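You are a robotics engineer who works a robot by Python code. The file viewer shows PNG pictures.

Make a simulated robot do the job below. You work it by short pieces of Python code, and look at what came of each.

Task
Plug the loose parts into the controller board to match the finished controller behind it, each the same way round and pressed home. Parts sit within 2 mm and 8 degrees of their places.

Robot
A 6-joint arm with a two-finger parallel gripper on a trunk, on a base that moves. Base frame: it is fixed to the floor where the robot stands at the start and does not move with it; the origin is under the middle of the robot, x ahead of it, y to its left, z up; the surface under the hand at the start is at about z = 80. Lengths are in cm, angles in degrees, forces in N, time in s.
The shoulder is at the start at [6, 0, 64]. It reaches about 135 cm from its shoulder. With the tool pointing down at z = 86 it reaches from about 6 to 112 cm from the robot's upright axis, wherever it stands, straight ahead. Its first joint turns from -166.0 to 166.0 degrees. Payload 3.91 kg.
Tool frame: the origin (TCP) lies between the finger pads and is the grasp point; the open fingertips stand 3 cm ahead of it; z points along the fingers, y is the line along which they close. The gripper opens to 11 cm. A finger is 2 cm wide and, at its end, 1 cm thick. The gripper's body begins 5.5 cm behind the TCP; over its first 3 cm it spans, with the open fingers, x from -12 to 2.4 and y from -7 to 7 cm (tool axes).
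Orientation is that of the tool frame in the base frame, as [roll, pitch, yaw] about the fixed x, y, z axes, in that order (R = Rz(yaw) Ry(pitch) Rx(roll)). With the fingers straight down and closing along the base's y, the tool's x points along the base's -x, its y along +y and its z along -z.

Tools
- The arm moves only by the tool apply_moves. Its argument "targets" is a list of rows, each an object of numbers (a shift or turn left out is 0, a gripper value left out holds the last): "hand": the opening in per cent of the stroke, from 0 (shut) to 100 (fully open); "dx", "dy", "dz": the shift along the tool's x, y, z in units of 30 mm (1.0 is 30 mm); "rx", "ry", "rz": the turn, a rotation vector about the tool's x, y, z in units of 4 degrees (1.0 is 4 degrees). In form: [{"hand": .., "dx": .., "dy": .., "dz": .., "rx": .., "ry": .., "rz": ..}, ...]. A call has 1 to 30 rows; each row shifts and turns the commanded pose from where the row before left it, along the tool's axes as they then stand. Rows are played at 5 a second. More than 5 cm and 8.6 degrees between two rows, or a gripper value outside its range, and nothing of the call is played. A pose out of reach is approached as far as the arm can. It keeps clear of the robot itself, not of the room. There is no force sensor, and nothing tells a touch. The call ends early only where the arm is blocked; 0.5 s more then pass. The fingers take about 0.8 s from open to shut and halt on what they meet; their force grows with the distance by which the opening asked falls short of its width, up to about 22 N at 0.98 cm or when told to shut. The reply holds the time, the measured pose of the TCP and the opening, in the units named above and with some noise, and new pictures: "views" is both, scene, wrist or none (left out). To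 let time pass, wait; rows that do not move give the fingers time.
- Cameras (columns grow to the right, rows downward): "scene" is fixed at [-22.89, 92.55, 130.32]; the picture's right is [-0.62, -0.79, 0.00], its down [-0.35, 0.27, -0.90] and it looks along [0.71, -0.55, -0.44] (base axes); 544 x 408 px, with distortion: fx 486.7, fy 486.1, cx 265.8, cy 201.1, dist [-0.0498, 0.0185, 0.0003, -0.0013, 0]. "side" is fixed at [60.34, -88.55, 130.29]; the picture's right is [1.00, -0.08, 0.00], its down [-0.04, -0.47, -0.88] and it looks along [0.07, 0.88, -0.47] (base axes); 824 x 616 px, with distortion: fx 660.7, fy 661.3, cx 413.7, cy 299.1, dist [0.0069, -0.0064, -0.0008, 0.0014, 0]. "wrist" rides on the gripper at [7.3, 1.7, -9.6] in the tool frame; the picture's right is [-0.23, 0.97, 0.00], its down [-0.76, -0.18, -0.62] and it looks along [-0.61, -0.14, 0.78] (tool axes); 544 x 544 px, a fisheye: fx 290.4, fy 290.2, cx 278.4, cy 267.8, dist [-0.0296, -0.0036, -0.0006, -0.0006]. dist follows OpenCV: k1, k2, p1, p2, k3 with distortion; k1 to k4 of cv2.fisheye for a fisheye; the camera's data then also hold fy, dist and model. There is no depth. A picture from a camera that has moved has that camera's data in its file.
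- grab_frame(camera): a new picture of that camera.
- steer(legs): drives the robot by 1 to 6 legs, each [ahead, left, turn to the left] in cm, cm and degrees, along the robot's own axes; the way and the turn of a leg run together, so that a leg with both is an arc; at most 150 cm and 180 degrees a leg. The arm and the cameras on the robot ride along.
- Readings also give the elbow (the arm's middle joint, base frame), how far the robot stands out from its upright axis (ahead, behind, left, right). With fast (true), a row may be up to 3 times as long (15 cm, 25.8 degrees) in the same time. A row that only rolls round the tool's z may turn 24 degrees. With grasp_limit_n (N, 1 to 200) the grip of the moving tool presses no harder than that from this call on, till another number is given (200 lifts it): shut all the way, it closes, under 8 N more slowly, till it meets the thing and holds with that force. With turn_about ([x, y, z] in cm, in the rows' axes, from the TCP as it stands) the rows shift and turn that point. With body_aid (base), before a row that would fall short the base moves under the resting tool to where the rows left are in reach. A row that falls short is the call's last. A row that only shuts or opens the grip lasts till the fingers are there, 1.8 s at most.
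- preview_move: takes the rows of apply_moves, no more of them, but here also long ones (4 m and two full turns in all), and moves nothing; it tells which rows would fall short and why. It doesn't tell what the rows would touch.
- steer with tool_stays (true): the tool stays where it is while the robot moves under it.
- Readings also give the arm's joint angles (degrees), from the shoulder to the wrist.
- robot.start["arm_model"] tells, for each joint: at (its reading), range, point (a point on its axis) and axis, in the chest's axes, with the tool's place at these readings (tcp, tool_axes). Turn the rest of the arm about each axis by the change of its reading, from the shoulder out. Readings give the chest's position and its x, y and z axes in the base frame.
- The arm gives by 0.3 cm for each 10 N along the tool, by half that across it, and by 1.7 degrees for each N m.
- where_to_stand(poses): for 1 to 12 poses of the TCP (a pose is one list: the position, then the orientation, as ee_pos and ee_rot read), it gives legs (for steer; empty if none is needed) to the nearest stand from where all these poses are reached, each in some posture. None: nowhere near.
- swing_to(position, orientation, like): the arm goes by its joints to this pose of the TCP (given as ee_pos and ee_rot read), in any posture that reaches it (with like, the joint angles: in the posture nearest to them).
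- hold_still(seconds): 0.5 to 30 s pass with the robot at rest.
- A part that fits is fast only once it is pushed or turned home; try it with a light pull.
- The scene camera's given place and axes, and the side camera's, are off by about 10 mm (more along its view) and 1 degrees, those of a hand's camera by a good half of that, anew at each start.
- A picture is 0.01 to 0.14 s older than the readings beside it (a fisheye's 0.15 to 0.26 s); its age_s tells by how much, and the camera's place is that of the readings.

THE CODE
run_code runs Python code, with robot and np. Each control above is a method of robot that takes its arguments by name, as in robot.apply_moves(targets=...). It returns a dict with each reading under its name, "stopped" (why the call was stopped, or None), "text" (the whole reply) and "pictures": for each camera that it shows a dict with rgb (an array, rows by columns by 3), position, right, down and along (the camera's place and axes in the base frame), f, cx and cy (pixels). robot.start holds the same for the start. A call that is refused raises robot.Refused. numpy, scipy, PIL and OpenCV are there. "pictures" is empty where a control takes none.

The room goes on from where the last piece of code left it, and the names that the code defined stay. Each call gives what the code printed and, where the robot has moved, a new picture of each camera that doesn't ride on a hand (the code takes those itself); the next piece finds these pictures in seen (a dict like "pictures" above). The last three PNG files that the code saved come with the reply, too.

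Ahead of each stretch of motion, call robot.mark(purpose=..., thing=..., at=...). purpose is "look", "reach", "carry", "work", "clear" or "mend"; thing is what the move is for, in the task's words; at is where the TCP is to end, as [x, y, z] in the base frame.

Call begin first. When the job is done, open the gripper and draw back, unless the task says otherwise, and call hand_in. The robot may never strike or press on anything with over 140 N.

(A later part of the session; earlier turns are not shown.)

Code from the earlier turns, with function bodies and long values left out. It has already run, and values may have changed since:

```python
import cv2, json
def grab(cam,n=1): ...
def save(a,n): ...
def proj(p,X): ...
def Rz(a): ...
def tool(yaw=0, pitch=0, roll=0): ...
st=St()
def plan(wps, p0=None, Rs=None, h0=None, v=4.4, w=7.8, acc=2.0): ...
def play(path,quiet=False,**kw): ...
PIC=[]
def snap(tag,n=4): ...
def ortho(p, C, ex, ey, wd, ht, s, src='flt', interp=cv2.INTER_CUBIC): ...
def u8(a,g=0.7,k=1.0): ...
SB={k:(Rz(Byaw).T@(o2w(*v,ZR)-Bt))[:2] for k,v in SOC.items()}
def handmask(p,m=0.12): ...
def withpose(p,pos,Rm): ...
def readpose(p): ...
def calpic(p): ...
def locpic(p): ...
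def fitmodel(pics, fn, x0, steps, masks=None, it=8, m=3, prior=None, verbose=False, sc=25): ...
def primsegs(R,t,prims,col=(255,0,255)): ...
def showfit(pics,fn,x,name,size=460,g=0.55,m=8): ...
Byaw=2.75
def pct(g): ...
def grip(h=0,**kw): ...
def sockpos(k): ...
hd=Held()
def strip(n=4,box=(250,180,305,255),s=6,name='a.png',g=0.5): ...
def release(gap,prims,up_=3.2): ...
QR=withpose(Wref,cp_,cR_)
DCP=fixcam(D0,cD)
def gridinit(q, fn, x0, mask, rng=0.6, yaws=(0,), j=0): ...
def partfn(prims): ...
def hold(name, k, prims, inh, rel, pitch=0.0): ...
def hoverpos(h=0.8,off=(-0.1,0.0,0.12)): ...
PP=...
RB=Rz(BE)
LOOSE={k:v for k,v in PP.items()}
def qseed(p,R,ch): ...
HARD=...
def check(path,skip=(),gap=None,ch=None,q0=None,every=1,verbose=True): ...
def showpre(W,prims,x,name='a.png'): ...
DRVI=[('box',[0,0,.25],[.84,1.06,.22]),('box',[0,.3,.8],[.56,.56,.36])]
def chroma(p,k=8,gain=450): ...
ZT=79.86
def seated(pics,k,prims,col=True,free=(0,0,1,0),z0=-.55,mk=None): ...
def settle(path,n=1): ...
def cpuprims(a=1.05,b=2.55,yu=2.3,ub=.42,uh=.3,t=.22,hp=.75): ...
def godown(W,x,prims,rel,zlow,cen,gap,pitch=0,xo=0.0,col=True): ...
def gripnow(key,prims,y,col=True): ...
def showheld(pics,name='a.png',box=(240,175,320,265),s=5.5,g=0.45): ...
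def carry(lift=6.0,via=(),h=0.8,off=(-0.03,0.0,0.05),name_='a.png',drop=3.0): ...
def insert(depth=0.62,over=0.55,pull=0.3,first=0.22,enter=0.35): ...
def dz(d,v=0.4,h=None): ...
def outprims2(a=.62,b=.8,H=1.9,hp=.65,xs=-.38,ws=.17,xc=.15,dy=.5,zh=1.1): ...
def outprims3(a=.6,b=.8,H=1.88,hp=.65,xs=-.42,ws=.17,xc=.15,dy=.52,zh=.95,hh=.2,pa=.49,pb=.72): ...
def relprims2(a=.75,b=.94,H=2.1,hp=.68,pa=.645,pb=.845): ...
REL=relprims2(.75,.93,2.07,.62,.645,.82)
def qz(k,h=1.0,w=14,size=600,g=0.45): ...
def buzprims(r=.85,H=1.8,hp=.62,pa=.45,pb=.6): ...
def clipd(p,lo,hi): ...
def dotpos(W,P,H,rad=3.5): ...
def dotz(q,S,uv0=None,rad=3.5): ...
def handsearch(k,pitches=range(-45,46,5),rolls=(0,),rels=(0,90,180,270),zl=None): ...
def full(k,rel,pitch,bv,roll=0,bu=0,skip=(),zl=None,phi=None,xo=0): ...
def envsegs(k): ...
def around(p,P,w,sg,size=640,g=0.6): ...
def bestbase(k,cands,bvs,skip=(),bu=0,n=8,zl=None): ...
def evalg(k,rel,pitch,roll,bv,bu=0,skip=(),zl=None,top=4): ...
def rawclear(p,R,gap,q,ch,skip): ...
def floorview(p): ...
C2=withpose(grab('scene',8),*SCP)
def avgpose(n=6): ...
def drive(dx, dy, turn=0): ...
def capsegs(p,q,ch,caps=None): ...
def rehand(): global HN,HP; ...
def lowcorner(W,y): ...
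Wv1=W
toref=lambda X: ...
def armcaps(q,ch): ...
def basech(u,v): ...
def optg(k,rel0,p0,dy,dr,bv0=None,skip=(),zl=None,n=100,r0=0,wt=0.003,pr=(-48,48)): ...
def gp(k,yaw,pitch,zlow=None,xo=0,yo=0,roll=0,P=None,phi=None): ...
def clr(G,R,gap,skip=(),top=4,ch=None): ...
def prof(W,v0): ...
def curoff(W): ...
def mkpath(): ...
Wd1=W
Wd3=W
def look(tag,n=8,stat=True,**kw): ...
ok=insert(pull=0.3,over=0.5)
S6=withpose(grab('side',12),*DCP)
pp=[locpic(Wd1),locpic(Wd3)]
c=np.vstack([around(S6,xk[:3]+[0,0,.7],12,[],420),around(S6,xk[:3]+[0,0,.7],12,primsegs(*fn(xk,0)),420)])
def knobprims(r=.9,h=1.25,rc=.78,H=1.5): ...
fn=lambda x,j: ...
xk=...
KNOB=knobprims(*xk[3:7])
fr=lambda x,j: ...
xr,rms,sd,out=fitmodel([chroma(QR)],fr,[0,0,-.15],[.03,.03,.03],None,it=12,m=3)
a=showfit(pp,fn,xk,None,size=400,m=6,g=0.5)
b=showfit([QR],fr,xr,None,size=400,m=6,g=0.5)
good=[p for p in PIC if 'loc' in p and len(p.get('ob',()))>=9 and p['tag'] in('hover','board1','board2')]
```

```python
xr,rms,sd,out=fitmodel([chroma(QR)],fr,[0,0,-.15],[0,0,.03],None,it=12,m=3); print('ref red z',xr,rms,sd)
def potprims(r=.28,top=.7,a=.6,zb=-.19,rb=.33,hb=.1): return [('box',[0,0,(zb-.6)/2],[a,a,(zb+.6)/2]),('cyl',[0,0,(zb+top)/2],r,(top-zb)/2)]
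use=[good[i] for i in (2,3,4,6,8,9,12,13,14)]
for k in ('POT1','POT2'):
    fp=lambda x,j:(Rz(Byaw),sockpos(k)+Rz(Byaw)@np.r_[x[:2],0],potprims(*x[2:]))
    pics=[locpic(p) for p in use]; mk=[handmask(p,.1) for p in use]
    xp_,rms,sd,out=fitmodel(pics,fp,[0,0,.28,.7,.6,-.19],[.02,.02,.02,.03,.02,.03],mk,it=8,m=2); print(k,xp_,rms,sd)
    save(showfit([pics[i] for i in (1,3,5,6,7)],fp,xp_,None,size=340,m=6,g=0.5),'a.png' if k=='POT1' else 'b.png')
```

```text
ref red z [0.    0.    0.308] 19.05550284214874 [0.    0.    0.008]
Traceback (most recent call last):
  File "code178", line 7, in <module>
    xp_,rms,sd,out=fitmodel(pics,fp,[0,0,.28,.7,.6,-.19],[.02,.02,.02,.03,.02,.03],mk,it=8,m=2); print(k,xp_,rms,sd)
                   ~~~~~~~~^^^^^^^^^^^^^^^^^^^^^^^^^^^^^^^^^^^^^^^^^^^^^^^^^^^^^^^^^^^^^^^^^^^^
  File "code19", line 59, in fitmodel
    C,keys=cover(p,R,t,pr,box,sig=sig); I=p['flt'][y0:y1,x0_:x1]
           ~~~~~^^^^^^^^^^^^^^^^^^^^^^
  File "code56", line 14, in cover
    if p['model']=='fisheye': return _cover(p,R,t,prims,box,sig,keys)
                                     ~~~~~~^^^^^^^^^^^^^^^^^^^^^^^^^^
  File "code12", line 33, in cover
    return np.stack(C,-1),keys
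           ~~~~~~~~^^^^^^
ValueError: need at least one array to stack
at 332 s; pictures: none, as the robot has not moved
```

```python
def sees(p,k):
    uv=proj(locpic(p),sockpos(k)+[0,0,.2])[0]; m=handmask(p,.3)
    return 20<uv[0]<524 and 20<uv[1]<340 and not m[int(uv[1])-12:int(uv[1])+12,int(uv[0])-12:int(uv[0])+12].any()
POTFIT={}
for k in ('POT1','POT2'):
    use=[p for p in good if sees(p,k)][-8:]; print(len(use))
    fp=lambda x,j:(Rz(Byaw),sockpos(k)+Rz(Byaw)@np.r_[x[:2],0],potprims(*x[2:]))
    pics=[locpic(p) for p in use]; mk=[handmask(p,.1) for p in use]
    xp_,rms,sd,out=fitmodel(pics,fp,[0,0,.28,.7,.6,-.19],[.02,.02,.02,.03,.02,.03],mk,it=8,m=2); print(k,xp_,rms,sd); POTFIT[k]=xp_
    save(showfit(pics[-6:],fp,xp_,None,size=300,m=6,g=0.5),'a.png' if k=='POT1' else 'b.png')
```

```text
8
POT1 [-0.022 -0.002  0.283  0.593  0.644 -0.181] 35.90652963079112 [0.001 0.001 0.001 0.005 0.001 0.002]
8
POT2 [-0.014  0.001  0.285  0.618  0.646 -0.169] 39.839695855957736 [0.001 0.001 0.001 0.005 0.001 0.002]
at 332 s; pictures: a.png, b.png
```

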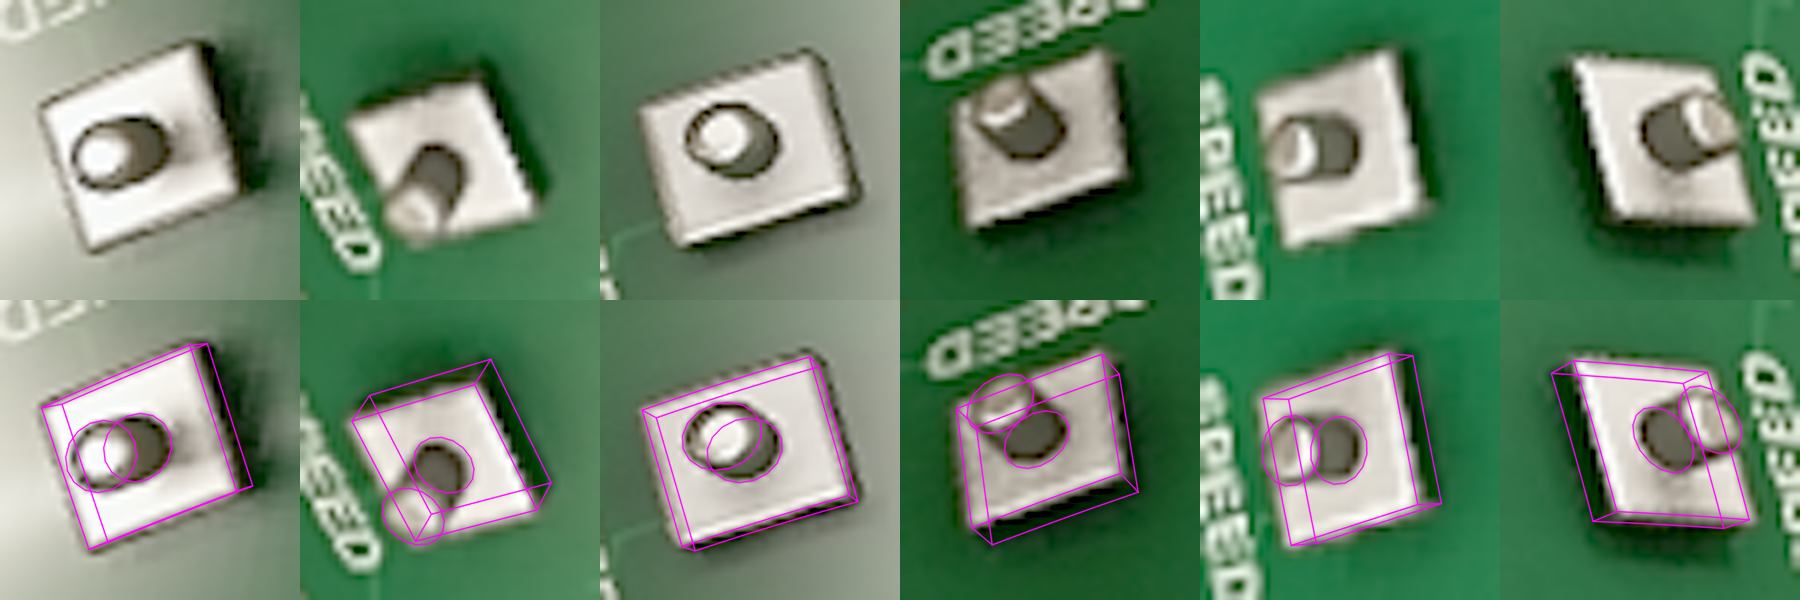

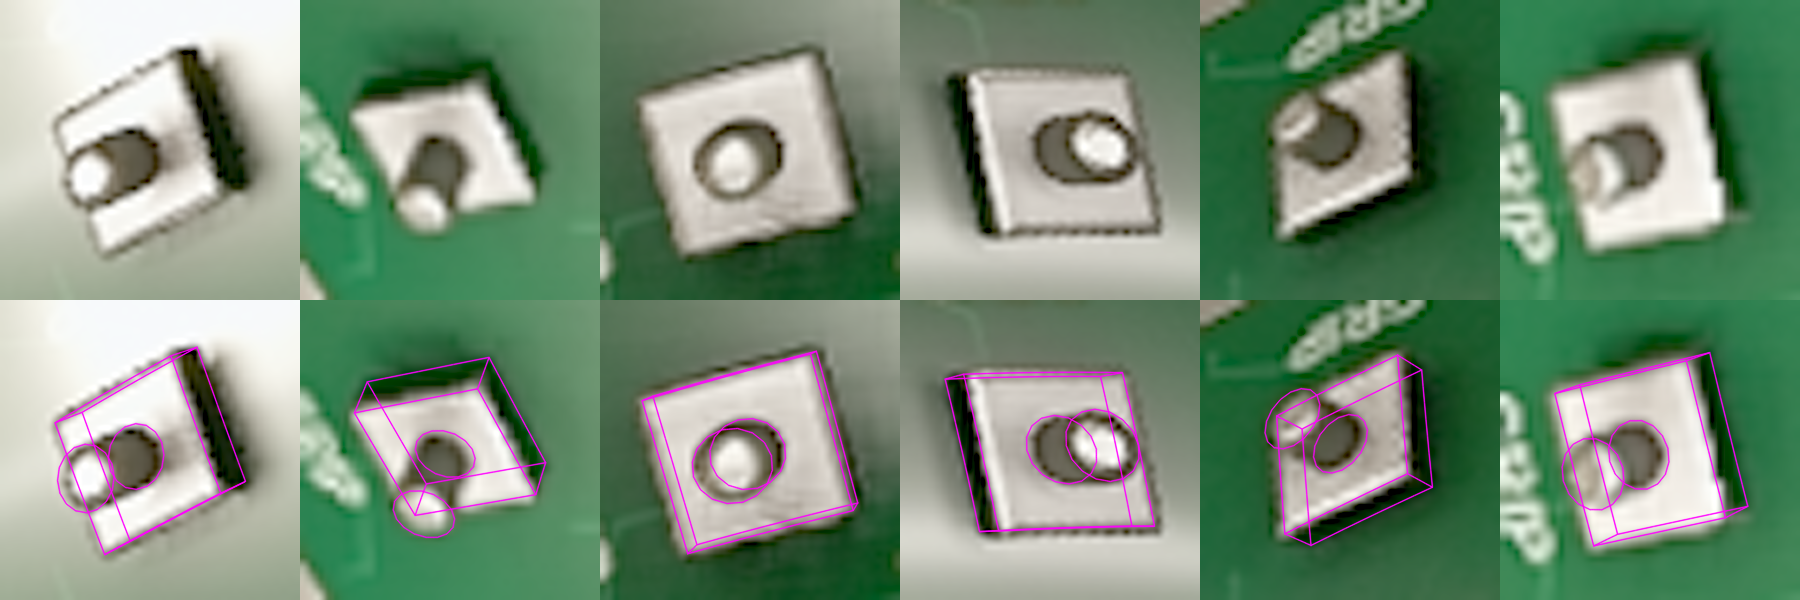

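```python
SB['POT1']=SB['POT1']+[-0.015,0]; SB['POT2']=SB['POT2']+[-0.01,0]
HARD['redknob']=(np.array([88.74,19.42]),0,0.3,(0,0),2.8); LOOSE['redknob']=PP['redknob']=(88.74,19.42)
for yaw,pitch in ((99,-26),(96,-26),(96,-28),(93,-26),(93,-28),(102,-26)):
    G,R=gp('redknob',yaw,pitch,xo=-.4); print(yaw,pitch,clr(G,R,2.8,('redknob',)),clr(G+[0,0,3],R,2.8,('redknob',))[0][:3])
Gk,Rk=gp('redknob',96,-26.5,xo=-.4)
def mkpath():
    return plan([dict(p=st.cp+[0,0,3.6],v=2.0),dict(p=[52,57,95],R=tool(-40,-6),r=.6),dict(p=[63,53,102],R=tool(35,-12),r=.6),dict(p=[83,49,103],R=tool(84,-20),r=.4),dict(p=[87.3,37,97],R=tool(87,-25),r=.5,v=3.0,h=pct(2.8)),dict(p=[88.8,25,91],R=tool(89,-27),v=2.5,r=.5),dict(p=Gk+[0,0.5,4.5],R=Rk,v=1.8,r=.5),dict(p=Gk+[0,0,2.2],v=1.2)])
path=mkpath(); check(path,skip=('redknob',))
```

```text
99 -26 ([(1.8, 'fore', 'sign'), (2.1, 'brown', 'stand'), (2.1, 'brown', 'table'), (2.2, 'rail', 'wall')], array([  30.,   44.,    0.,   52.,  -21.,   68., -124.]), np.float64(0.0)) [(1.2, 'fore', 'sign'), (2.1, 'brown', 'stand'), (2.2, 'rail', 'wall')]
96 -26 ([(1.9, 'brown', 'stand'), (2.1, 'brown', 'table'), (2.1, 'fore', 'sign'), (2.2, 'rail', 'wall')], array([  30.,   45.,    0.,   51.,  -22.,   69., -121.]), np.float64(0.0)) [(1.5, 'fore', 'sign'), (1.9, 'brown', 'stand'), (2.2, 'rail', 'wall')]
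96 -28 ([(1.6, 'brown', 'table'), (1.7, 'brown', 'stand'), (2.2, 'rail', 'wall'), (2.7, 'fore', 'sign')], array([  30.,   44.,    0.,   53.,  -24.,   68., -120.]), np.float64(0.0)) [(1.7, 'brown', 'stand'), (2.1, 'fore', 'sign'), (2.2, 'rail', 'wall')]
93 -26 ([(2.0, 'wrist', 'wall'), (2.1, 'brown', 'table'), (2.2, 'brown', 'stand'), (2.4, 'fore', 'sign')], array([  30.,   45.,    0.,   50.,  -23.,   71., -118.]), np.float64(0.0)) [(1.8, 'fore', 'sign'), (1.9, 'wrist', 'wall'), (2.2, 'brown', 'stand')]
93 -28 ([(1.6, 'brown', 'table'), (2.0, 'brown', 'stand'), (2.0, 'wrist', 'wall'), (2.8, 'brown', 'standbase')], array([  29.,   45.,    0.,   51.,  -25.,   69., -117.]), np.float64(0.0)) [(2.0, 'brown', 'stand'), (2.0, 'wrist', 'wall'), (2.4, 'fore', 'sign')]
102 -26 ([(1.5, 'fore', 'sign'), (1.8, 'bracket', 'stand'), (2.1, 'brown', 'table'), (2.3, 'rail', 'wall')], array([  30.,   44.,    0.,   53.,  -21.,   66., -127.]), np.float64(0.0)) [(0.9, 'fore', 'sign'), (1.8, 'bracket', 'stand'), (2.3, 'rail', 'wall')]
rows 41 clear [(1.2, 33, 'wrist', 'wall'), (1.2, 37, 'brown', 'stand'), (1.8, 38, 'fore', 'sign'), (2.1, 37, 'rail', 'wall')] q end [  30.   45.    0.   49.  -22.   71. -122.] q6 min 69.0
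at 332 s; pictures: none, as the robot has not moved
```

```python
Gk,Rk=gp('redknob',94,-27,xo=-.4)
def mkpath():
    return plan([dict(p=st.cp+[0,0,3.6],v=2.0),dict(p=[52,57,95],R=tool(-40,-6),r=.6),dict(p=[63,53,102],R=tool(35,-12),r=.6),dict(p=[83,49,103],R=tool(86,-20),r=.4),dict(p=[87.2,37,97],R=tool(89,-25),r=.5,v=3.0,h=pct(2.8)),dict(p=[88.4,25,92],R=tool(91,-27),v=2.5,r=.5),dict(p=Gk+[0,0.0,5],R=Rk,v=1.8,r=.5),dict(p=Gk+[0,0,2.0],v=1.2)])
c,_=check(mkpath(),skip=('redknob',)); assert c>1.4
release(2.0,DRVI)
robot.mark(purpose='reach',thing='red knob',at=Gk.tolist())
play(settle(mkpath())); W=snap('pre',12); Wk1=W
def fitk(W,x0,rng=0.0,col=True,prims=None):
    prims=prims or KNOB; q=locpic(W); q=chroma(q) if col else q; mk=handmask(W,0.06); fn=partfn(prims); x=np.array(x0,float)
    if rng: x,sc=gridinit(q,fn,x,mk,rng,(0,))
    x,rms,sd,out=fitmodel([q],fn,x,[.03,.03,0,0],[mk],it=8,m=3); return x,rms
x,rms=fitk(W,[88.74,19.42,ZT,0],0.6); print(x,rms); showpre(W,KNOB,x); tp,tR=readpose(W); print(clr(tp,tR,2.8,('redknob',)))
```

```text
rows 42 clear [(1.5, 37, 'brown', 'stand'), (1.8, 33, 'wrist', 'wall'), (2.0, 38, 'fore', 'sign'), (2.2, 28, 'finger', 'stand')] q end [  30.   45.    0.   49.  -23.   72. -120.] q6 min 69.0 
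t 342.8 p [88.83 20.33 85.26] err [ 0.157 -0.05  -0.027] rot err [-0.193 -0.102 -0.154] gap 2.81 q [29.7, 44.3, 0.0, 49.5, -23.4, 71.2, -119.4]
[88.721 19.459 79.86   0.   ] 13.929203385387353
([(2.0, 'brown', 'stand'), (2.0, 'rail', 'wall'), (2.2, 'fore', 'sign'), (2.7, 'upper', 'table')], array([  30.,   45.,    0.,   49.,  -24.,   71., -119.]), np.float64(0.0))
at 343 s; pictures: scene, side, a.png
```

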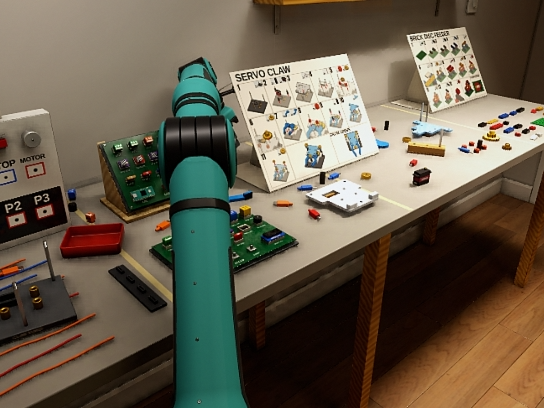

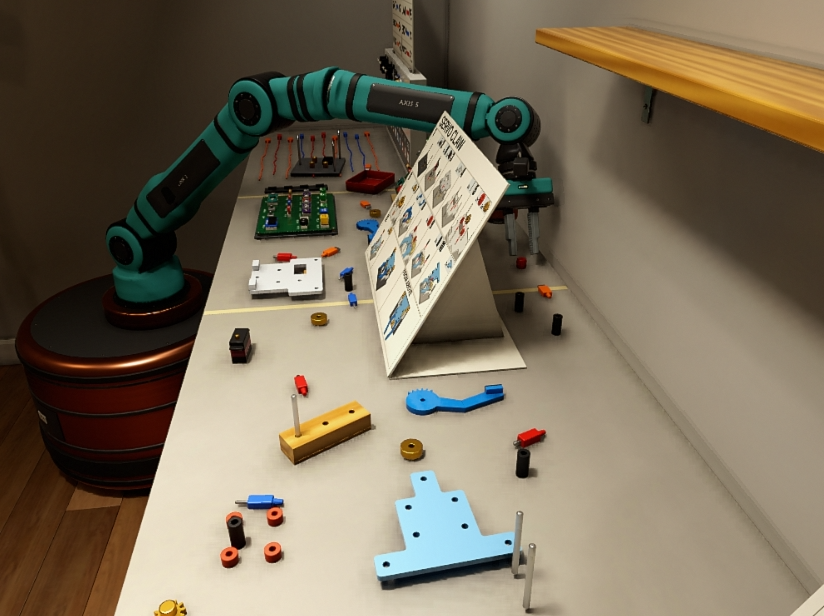

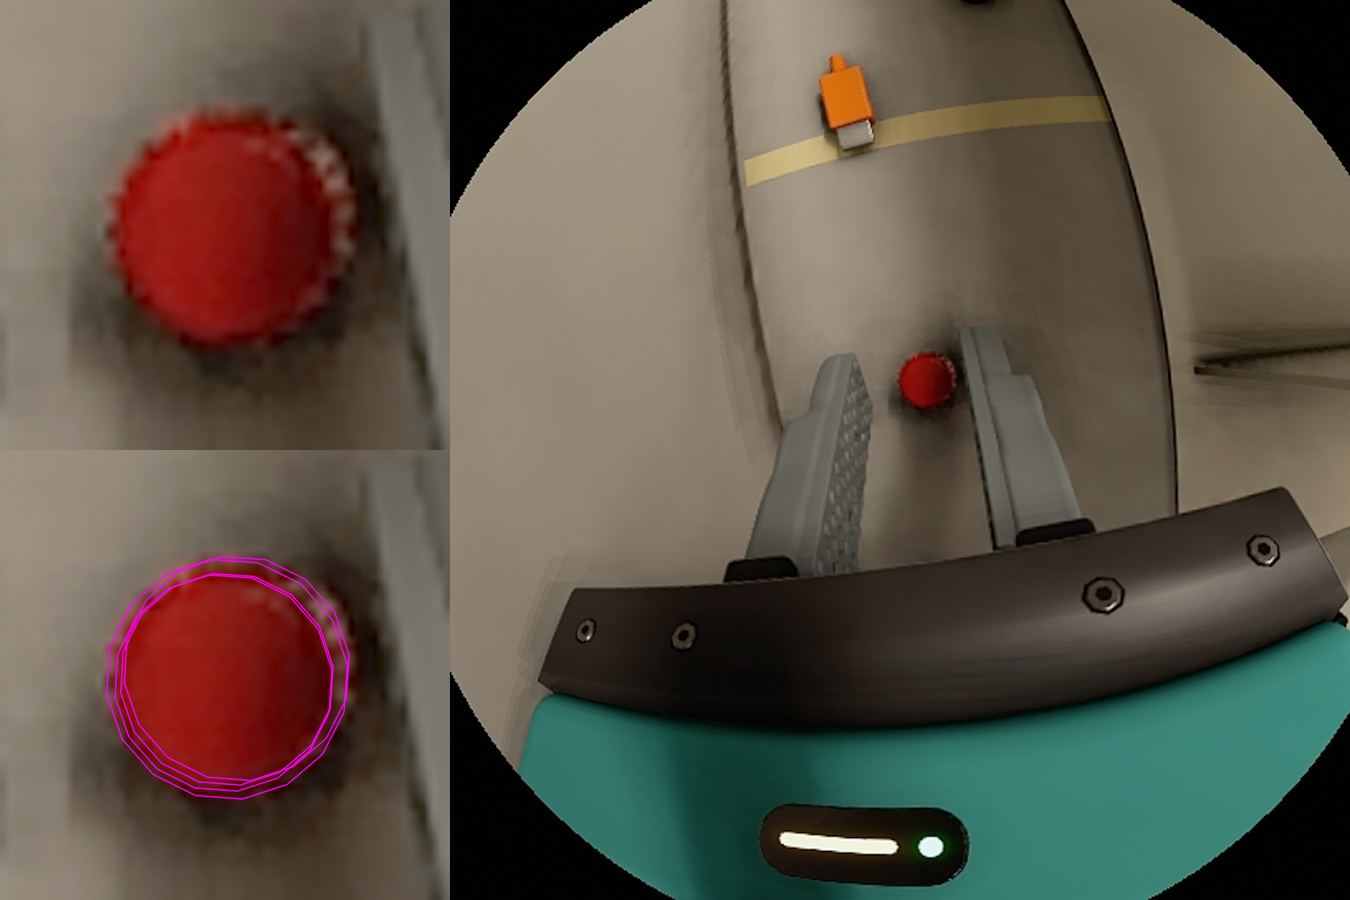

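```python
op,orr=curoff(Wk1)
G,R=gp('redknob',94,-27,zlow=.36,xo=-.35,P=x[:2])
play(settle(plan([dict(p=G-0.6*op+[0,0,0.04],v=0.9)],acc=1.5)),quiet=True)
W=snap('at',12); y,rms=fitk(W,x,0.25); tp,tR=readpose(W); inh=tR.T@(y[:3]-tp); y[3]=94; lc=lowcorner(W,y); print(y,inh,tp-st.cp); print(lc); Wk2=W
if abs(inh[1])<0.3 and 0.08<lc[0,2]<0.55 and 0.25<lc[0,0]<0.9:
    grip(0); Wk3=snap('gripped',12); LOOSE.pop('redknob'); y2,rms=fitk(Wk3,y); tp,tR=readpose(Wk3); inh2=tR.T@(y2[:3]-tp); print(inh2)
    save(np.hstack([showfit([calpic(Wk2)],partfn(KNOB),y,None,size=500,m=12),showfit([calpic(Wk3)],partfn(KNOB),y2,None,size=500,m=12)]),'a.png')
```

```text
[88.733 19.499 79.86  94.   ] [-0.841  0.02   3.879] [0.1   0.062 0.285]
[[ 0.543 -0.02   0.71 ]
 [-1.236 -0.015  1.623]]
at 344 s; pictures: scene, side
```

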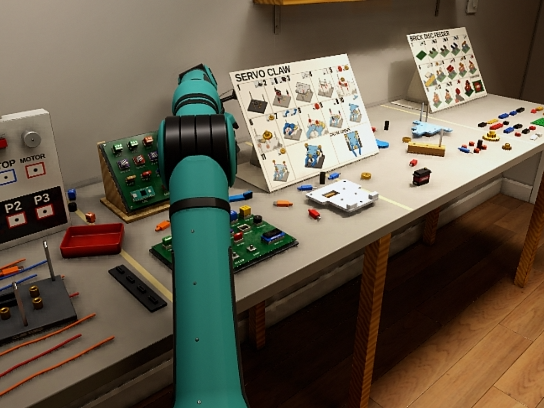

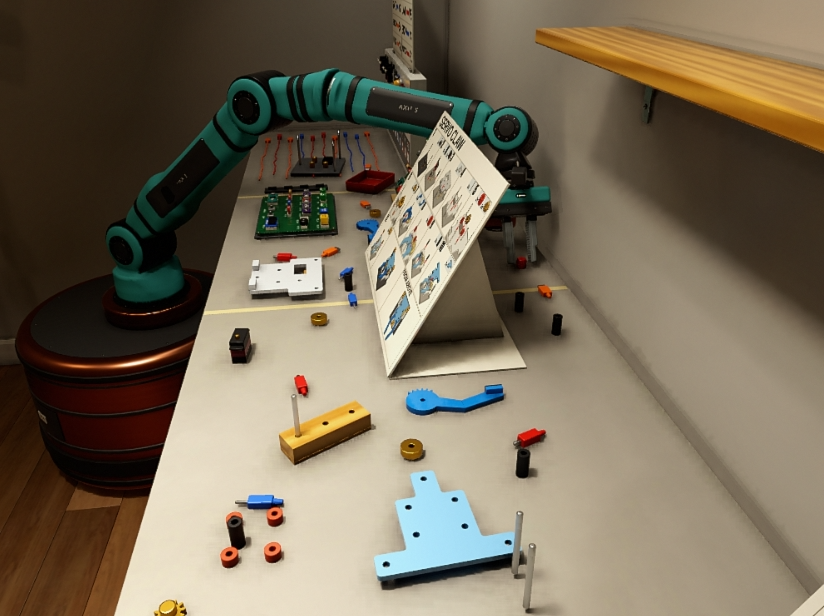

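```python
print(curoff(Wk2))
play(settle(plan([dict(p=st.cp+[0,0,-0.24],v=0.25)],acc=1)),quiet=True)
W=snap('at',12); y,rms=fitk(W,y,0.25); tp,tR=readpose(W); inh=tR.T@(y[:3]-tp); y[3]=94; lc=lowcorner(W,y); print(y,inh,curoff(W)); print(lc); Wk2=W
if abs(inh[1])<0.3 and 0.08<lc[0,2]<0.55 and 0.25<lc[0,0]<0.9:
    grip(0); Wk3=snap('gripped',12); LOOSE.pop('redknob'); y2,rms=fitk(Wk3,y); tp,tR=readpose(Wk3); inh2=tR.T@(y2[:3]-tp); print(inh2)
    save(np.hstack([showfit([calpic(Wk2)],partfn(KNOB),y,None,size=500,m=12),showfit([calpic(Wk3)],partfn(KNOB),y2,None,size=500,m=12)]),'a.png')
```

```text
(array([0.1  , 0.062, 0.285]), array([-0.179, -0.133, -0.093]))
[88.729 19.394 79.86  94.   ] [-0.645  0.018  3.541] (array([ 0.094, -0.024,  0.135]), array([-0.183, -0.125, -0.104]))
[[ 0.563 -0.018  0.319]
 [-1.216 -0.013  1.233]]
t 345.3 p [88.73 20.46 83.37] err [ 0.154 -0.     0.2  ] rot err [-0.2   -0.014 -0.1  ] gap 1.69 q [29.6, 44.2, 0.0, 51.7, -23.7, 69.4, -118.5]
[-0.663 -0.075  3.581]
at 345 s; pictures: scene, side, a.png
```

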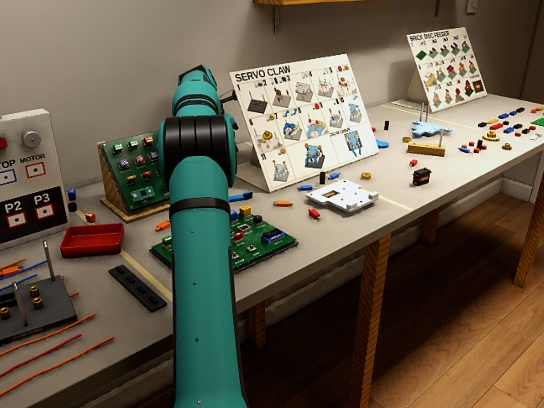

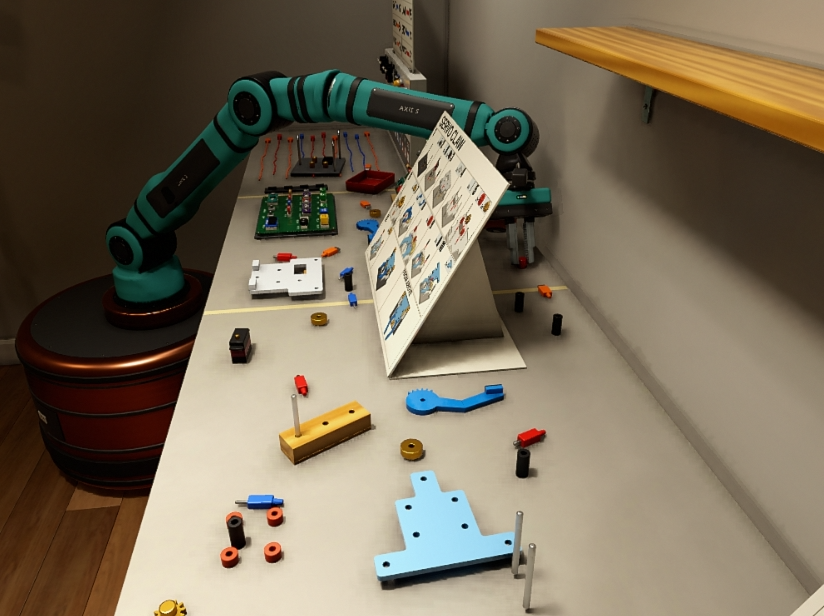

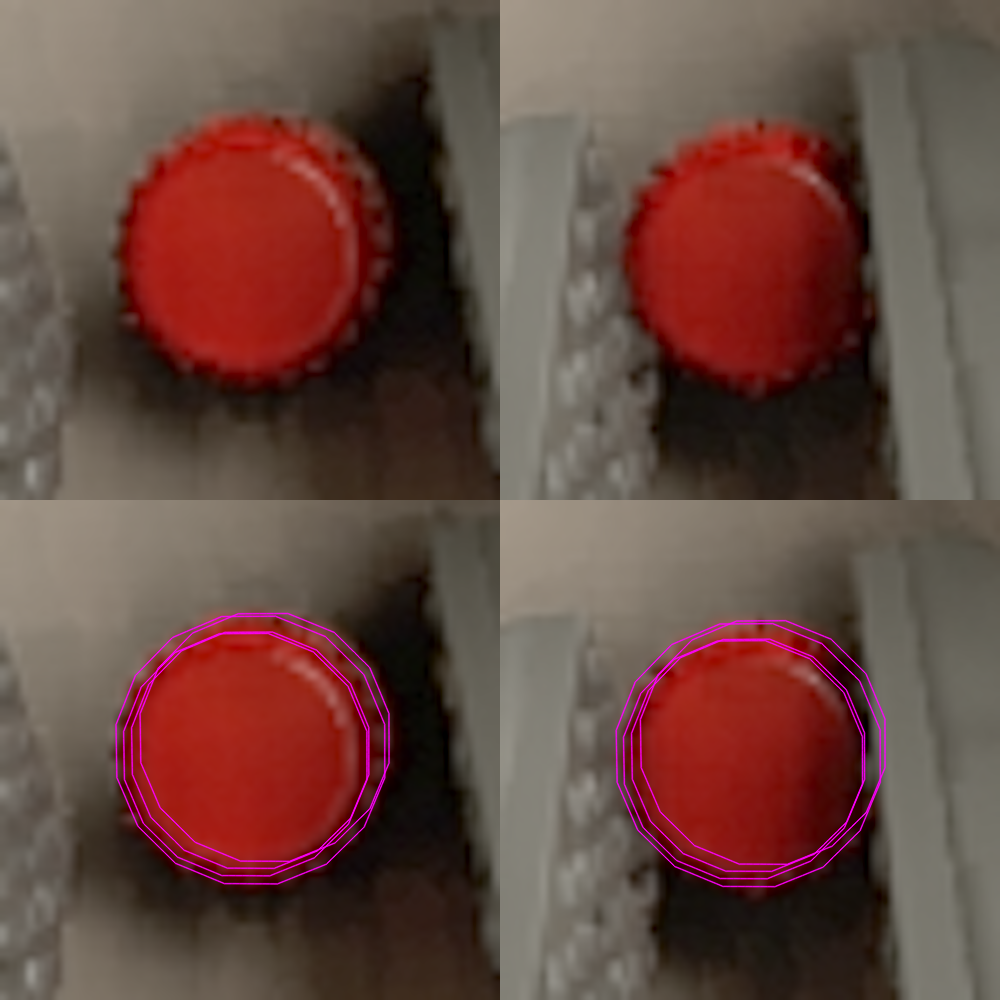

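```python
def holdknob(name,k,inh,rel,pitch):
    hold(name,k,[(p[0],list(np.array(p[1])+[0,0,.66]),*p[2:]) for p in KNOB],np.array(inh)+tool(0,pitch).T@[0,0,-.66],rel,pitch)
holdknob('red knob','POT1',[-0.665,0,3.56],270,-27)
H=hoverpos(0.7,(0.15,0.05,-0.1)); p0=st.cp.copy()
path=plan([dict(p=p0+[0,0,1.2],v=1.1,r=0),dict(p=p0+[0,0,5.2],v=1.7,r=.4),dict(p=[88.4,25,92.2],R=tool(91,-27),v=1.9,r=.5),dict(p=[87.2,37,97.3],R=tool(89,-27),r=.5,v=2.6),dict(p=[83,48,103.3],R=tool(88,-27),r=.4,v=3.2),dict(p=[62,50,101],r=.6),dict(p=H+[2,0,4],R=hd.Rdes,r=.5),dict(p=H,v=1.5)])
c,_=check(path,gap=1.7); assert c>1.2
robot.mark(purpose='carry',thing=hd.name,at=(H-[0,0,1.5]).tolist())
play(settle(path)); W=look('hover',rng=1.2); showheld([Wk2,Wk3,W],'a.png')
save(u8(cv2.resize(W['flt'],(900,900),interpolation=cv2.INTER_CUBIC)),'c.png')
```

```text
rows 31 clear [(1.4, 4, 'brown', 'stand'), (1.8, 6, 'wrist', 'wall'), (2.0, 0, 'brown', 'table'), (2.0, 2, 'fore', 'sign')] q end [  25.  -14.    0.  127.  -29.   56. -105.] q6 min 56.0 
t 353.0 p [40.76 52.2  86.59] err [ 0.202 -0.065 -0.072] rot err [-0.304  0.073  0.005] gap 1.69 q [25.1, -13.4, 0.0, 127.1, -29.2, 56.0, -104.2]
locate hover socks 2 labels 12 coarse [-0.042 -0.152] rms 0.049 tool-read [ 0.036  0.121 -0.085] [-0.027 -0.043  0.148]
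   plug-socket (board axes) [0.056 0.091 0.644] rot [-0.323 -0.011  0.165] actual-cmd [ 0.197  0.167 -0.162]
at 353 s; pictures: scene, side, a.png, c.png
```

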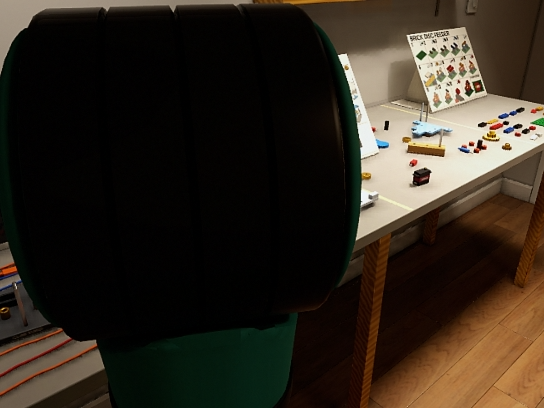

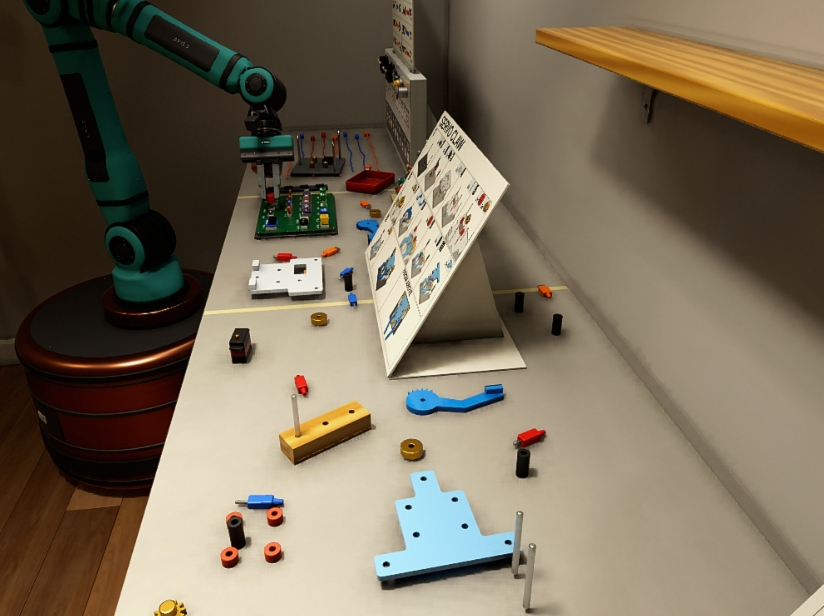

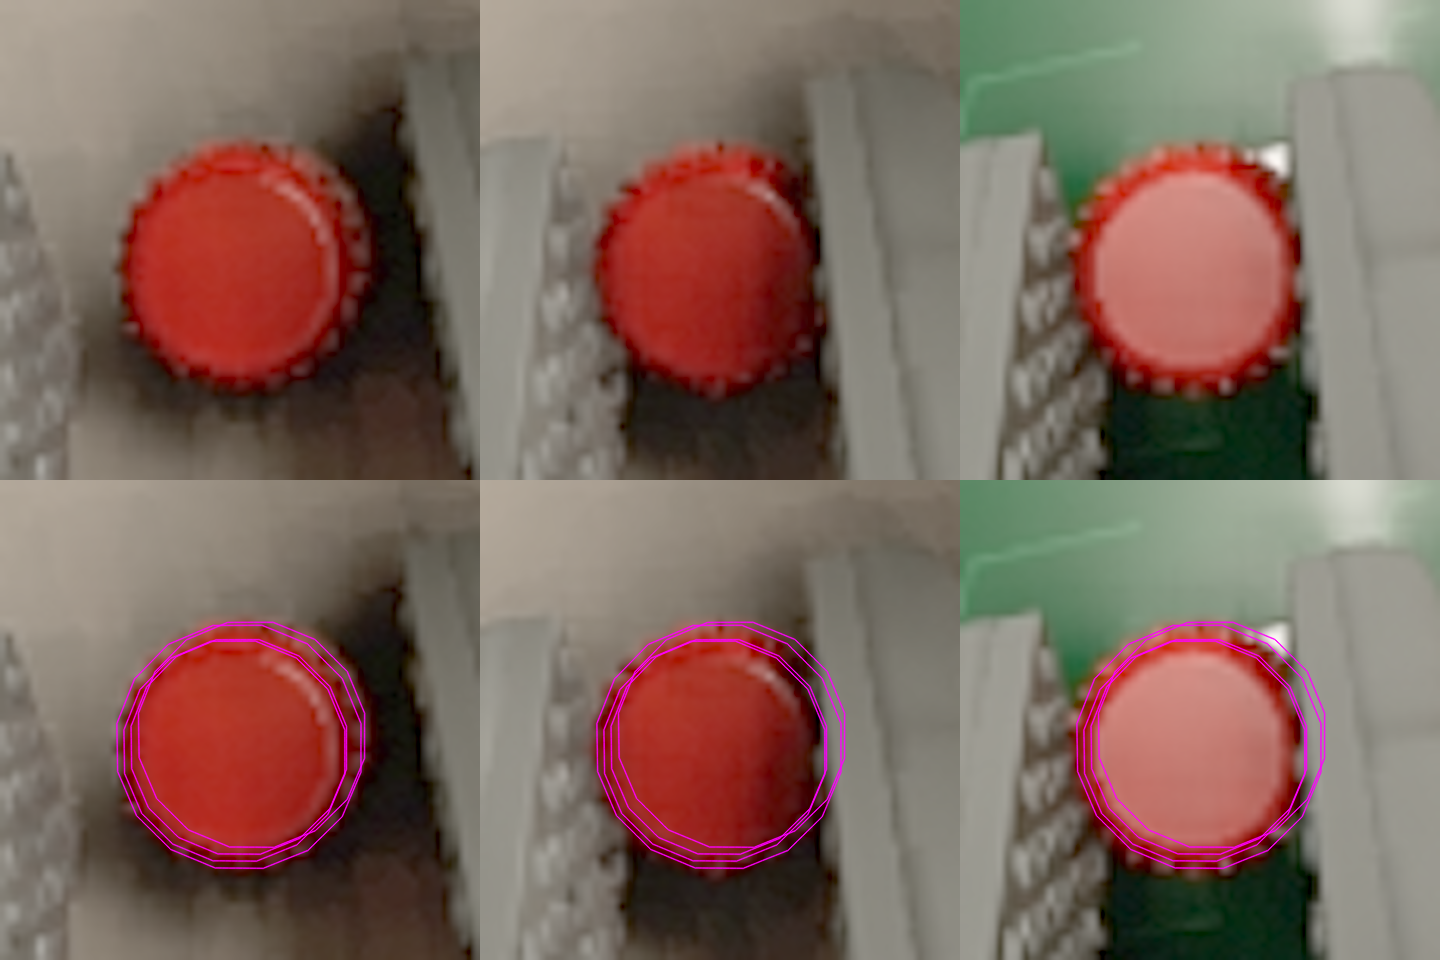

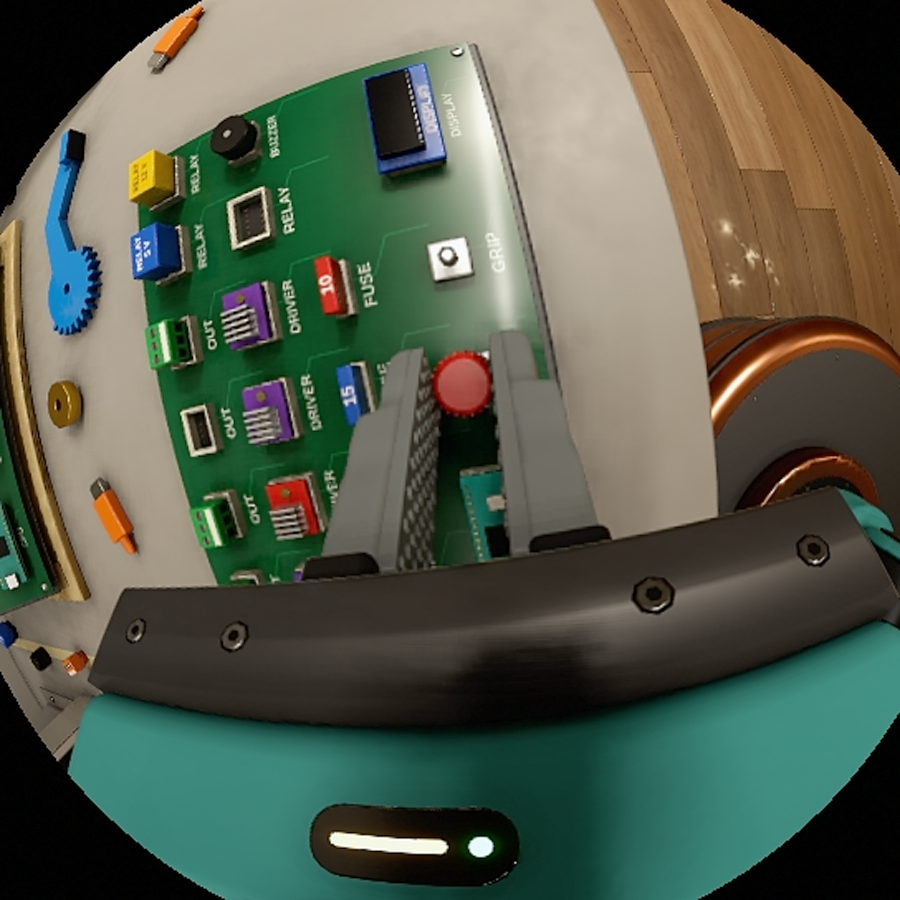

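```python
hd.plug+=hd.Rin@np.array([0,0,0])+np.array([-0.015,0,0])
ok=insert(depth=0.8,over=0.5,pull=0.28,enter=0.45); print(ok)
strip(5,box=(245,195,315,270),s=4.6)
```

```text
plug-socket (board axes) [ 0.037 -0.065  0.179] rot [ 0.005 -0.168  0.168] actual-cmd [ 0.222  0.104 -0.203]
   plug-socket (board axes) [-0.01   0.014 -0.546] rot [ 0.068 -0.215  0.147] actual-cmd [ 0.201  0.125 -0.298]
   plug-socket (board axes) [ 0.003  0.031 -0.841] rot [-0.439 -0.464  0.303] actual-cmd [0.192 0.18  0.246]
   plug-socket (board axes) [ 0.002  0.04  -0.883] rot [-0.023 -0.376  0.325] actual-cmd [ 0.197  0.158 -0.517]
pressed to -0.841 force 15 N; after pull -0.883 pull 10 N
True
at 357 s; pictures: scene, side, a.png
```

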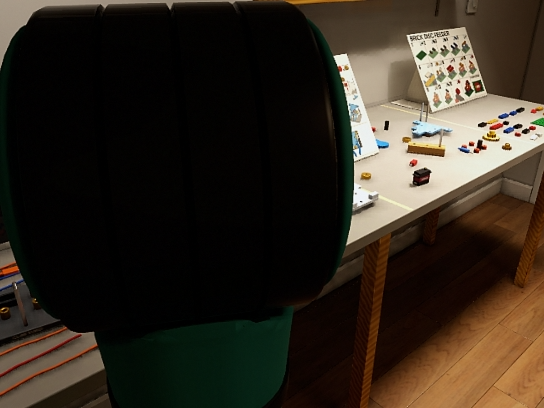

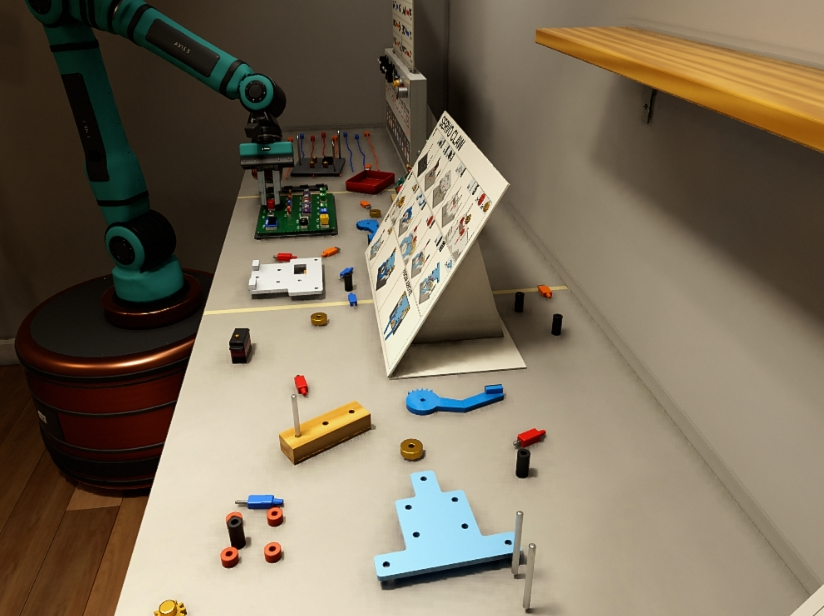

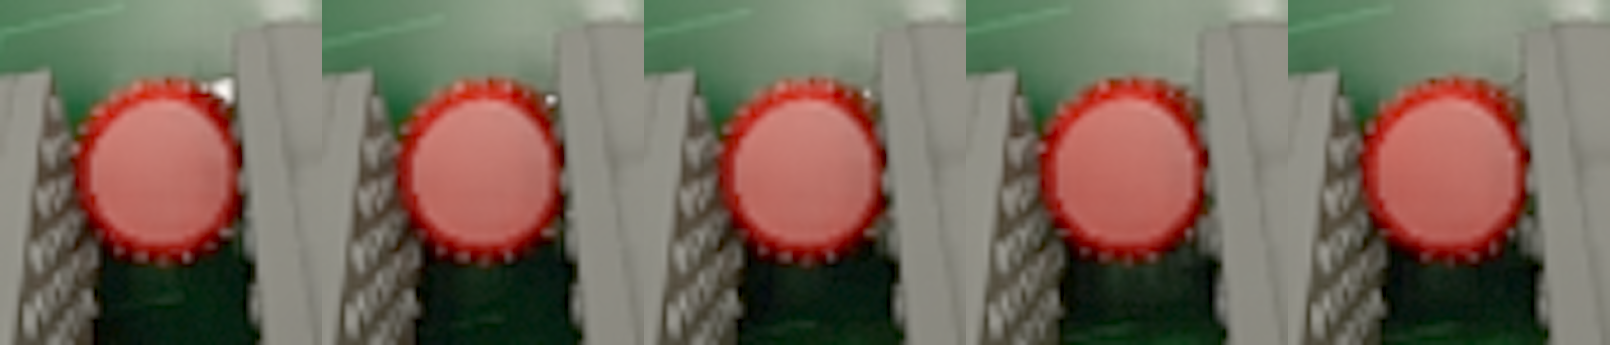

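```python
c=[]
for i,p in enumerate(PIC):
    q=calpic(p); P=np.array([86.9,66.05,81.]); d=P-q['position']
    if d@q['along']<0.3*np.linalg.norm(d): continue
    uv=proj(q,P)[0]
    if 5<uv[0]<539 and 5<uv[1]<539 and np.hypot(uv[0]-278,uv[1]-268)<335:
        col=q['flt'][int(uv[1]),int(uv[0])]
        if col[2]>col[0]*1.5 and col[2]>col[1]*1.2: c.append((round(np.linalg.norm(d),1),i,p['tag'],np.round(uv)))
c.sort(key=lambda r:r[0]); print(c[:20])
```

```text
[(np.float64(40.9), 155, 'mouth', array([  9., 336.])), (np.float64(40.9), 156, 'in', array([  7., 337.])), (np.float64(40.9), 157, 'pressed', array([  7., 336.])), (np.float64(40.9), 158, 'pull', array([  7., 337.])), (np.float64(41.1), 154, 'hover', array([ 12., 333.])), (np.float64(53.4), 121, 'hover', array([475., 397.]))]
at 357 s; pictures: none, as the robot has not moved
```

```python
ims=[]
def topv(p,P,z,w=4,s=100): return u8(ortho(p,[P[0],P[1],z],[0,-1,0],[-1,0,0],w,w,s),0.45)
hv=[p for p in PIC[-6:] if p['tag']=='hover'][-1]
for p in (locpic(hv),calpic(PIC[154]),C2):
    ims.append(np.vstack([topv(p,(86.9,66.05),81.9),around(p,[86.9,66.05,81],12 if p is not C2 else 9,[],400,g=0.45) if proj(p,[86.9,66.05,81])[0][0]>12 else np.zeros((400,400,3),np.uint8)]))
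save(np.hstack(ims),'a.png')
```

```text
at 357 s; pictures: a.png
```

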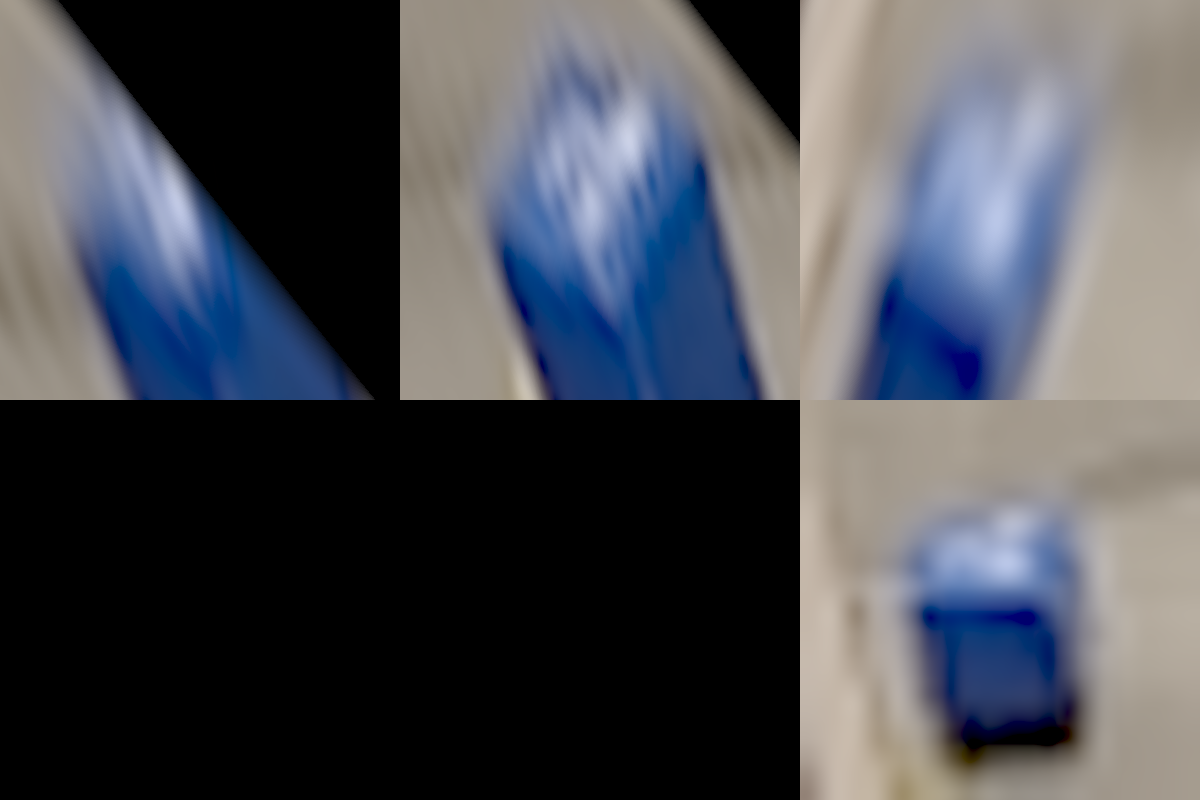

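```python
C2['flt']=np.asarray(C2['flt'],np.float32)
pp=[calpic(PIC[154]),calpic(PIC[157]),C2]
fn=lambda x,j:(Rz(x[3]),x[:3]+(j==2)*np.r_[x[4:6],0],REL)
out_=[]
for ph in (60,150):
    xb,rms,sd,_=fitmodel([chroma(p) for p in pp],fn,[87.1,66.1,ZT,ph,0,0],[.04,.04,0,2,.04,.04],None,it=10,m=2,prior=[9,9,9,99,.3,.3]); print(xb,rms,sd); out_.append(xb)
fk_=lambda x,j:(np.eye(3),x[:3],KNOB)
pk=[calpic(PIC[1]),calpic(PIC[154]),locpic(hv),calpic(Wv1)]
for p in pk: print(proj(p,[80.9,68,80.6]))
xkb,rms,sd,_=fitmodel(pk[:3],fk_,[80.9,68,ZT],[.04,.04,0],None,it=10,m=2); print('black',xkb,rms,xkb@RB)
save(np.hstack([showfit(pp[:1],fn,out_[0],None,size=350,m=4),showfit(pp[:1],fn,out_[1],None,size=350,m=4),showfit(pk[:3],fk_,xkb,None,size=350,m=4)]),'a.png')
```

```text
[87.643 66.24  79.86  71.872 -0.025 -0.19 ] 13.567292325402862 [0.018 0.007 0.    0.741 0.059 0.025]
[ 87.564  66.266  79.86  137.085  -0.157  -0.446] 14.4600123458454 [0.019 0.007 0.    0.64  0.046 0.021]
[[452.176  99.309]]
[[ 41.937 345.722]]
[[ 24.599 397.639]]
[[543.694 152.95 ]]
black [81.12  68.064 79.86 ] 15.995580600719858 [84.46  63.872 79.86 ]
at 357 s; pictures: a.png
```

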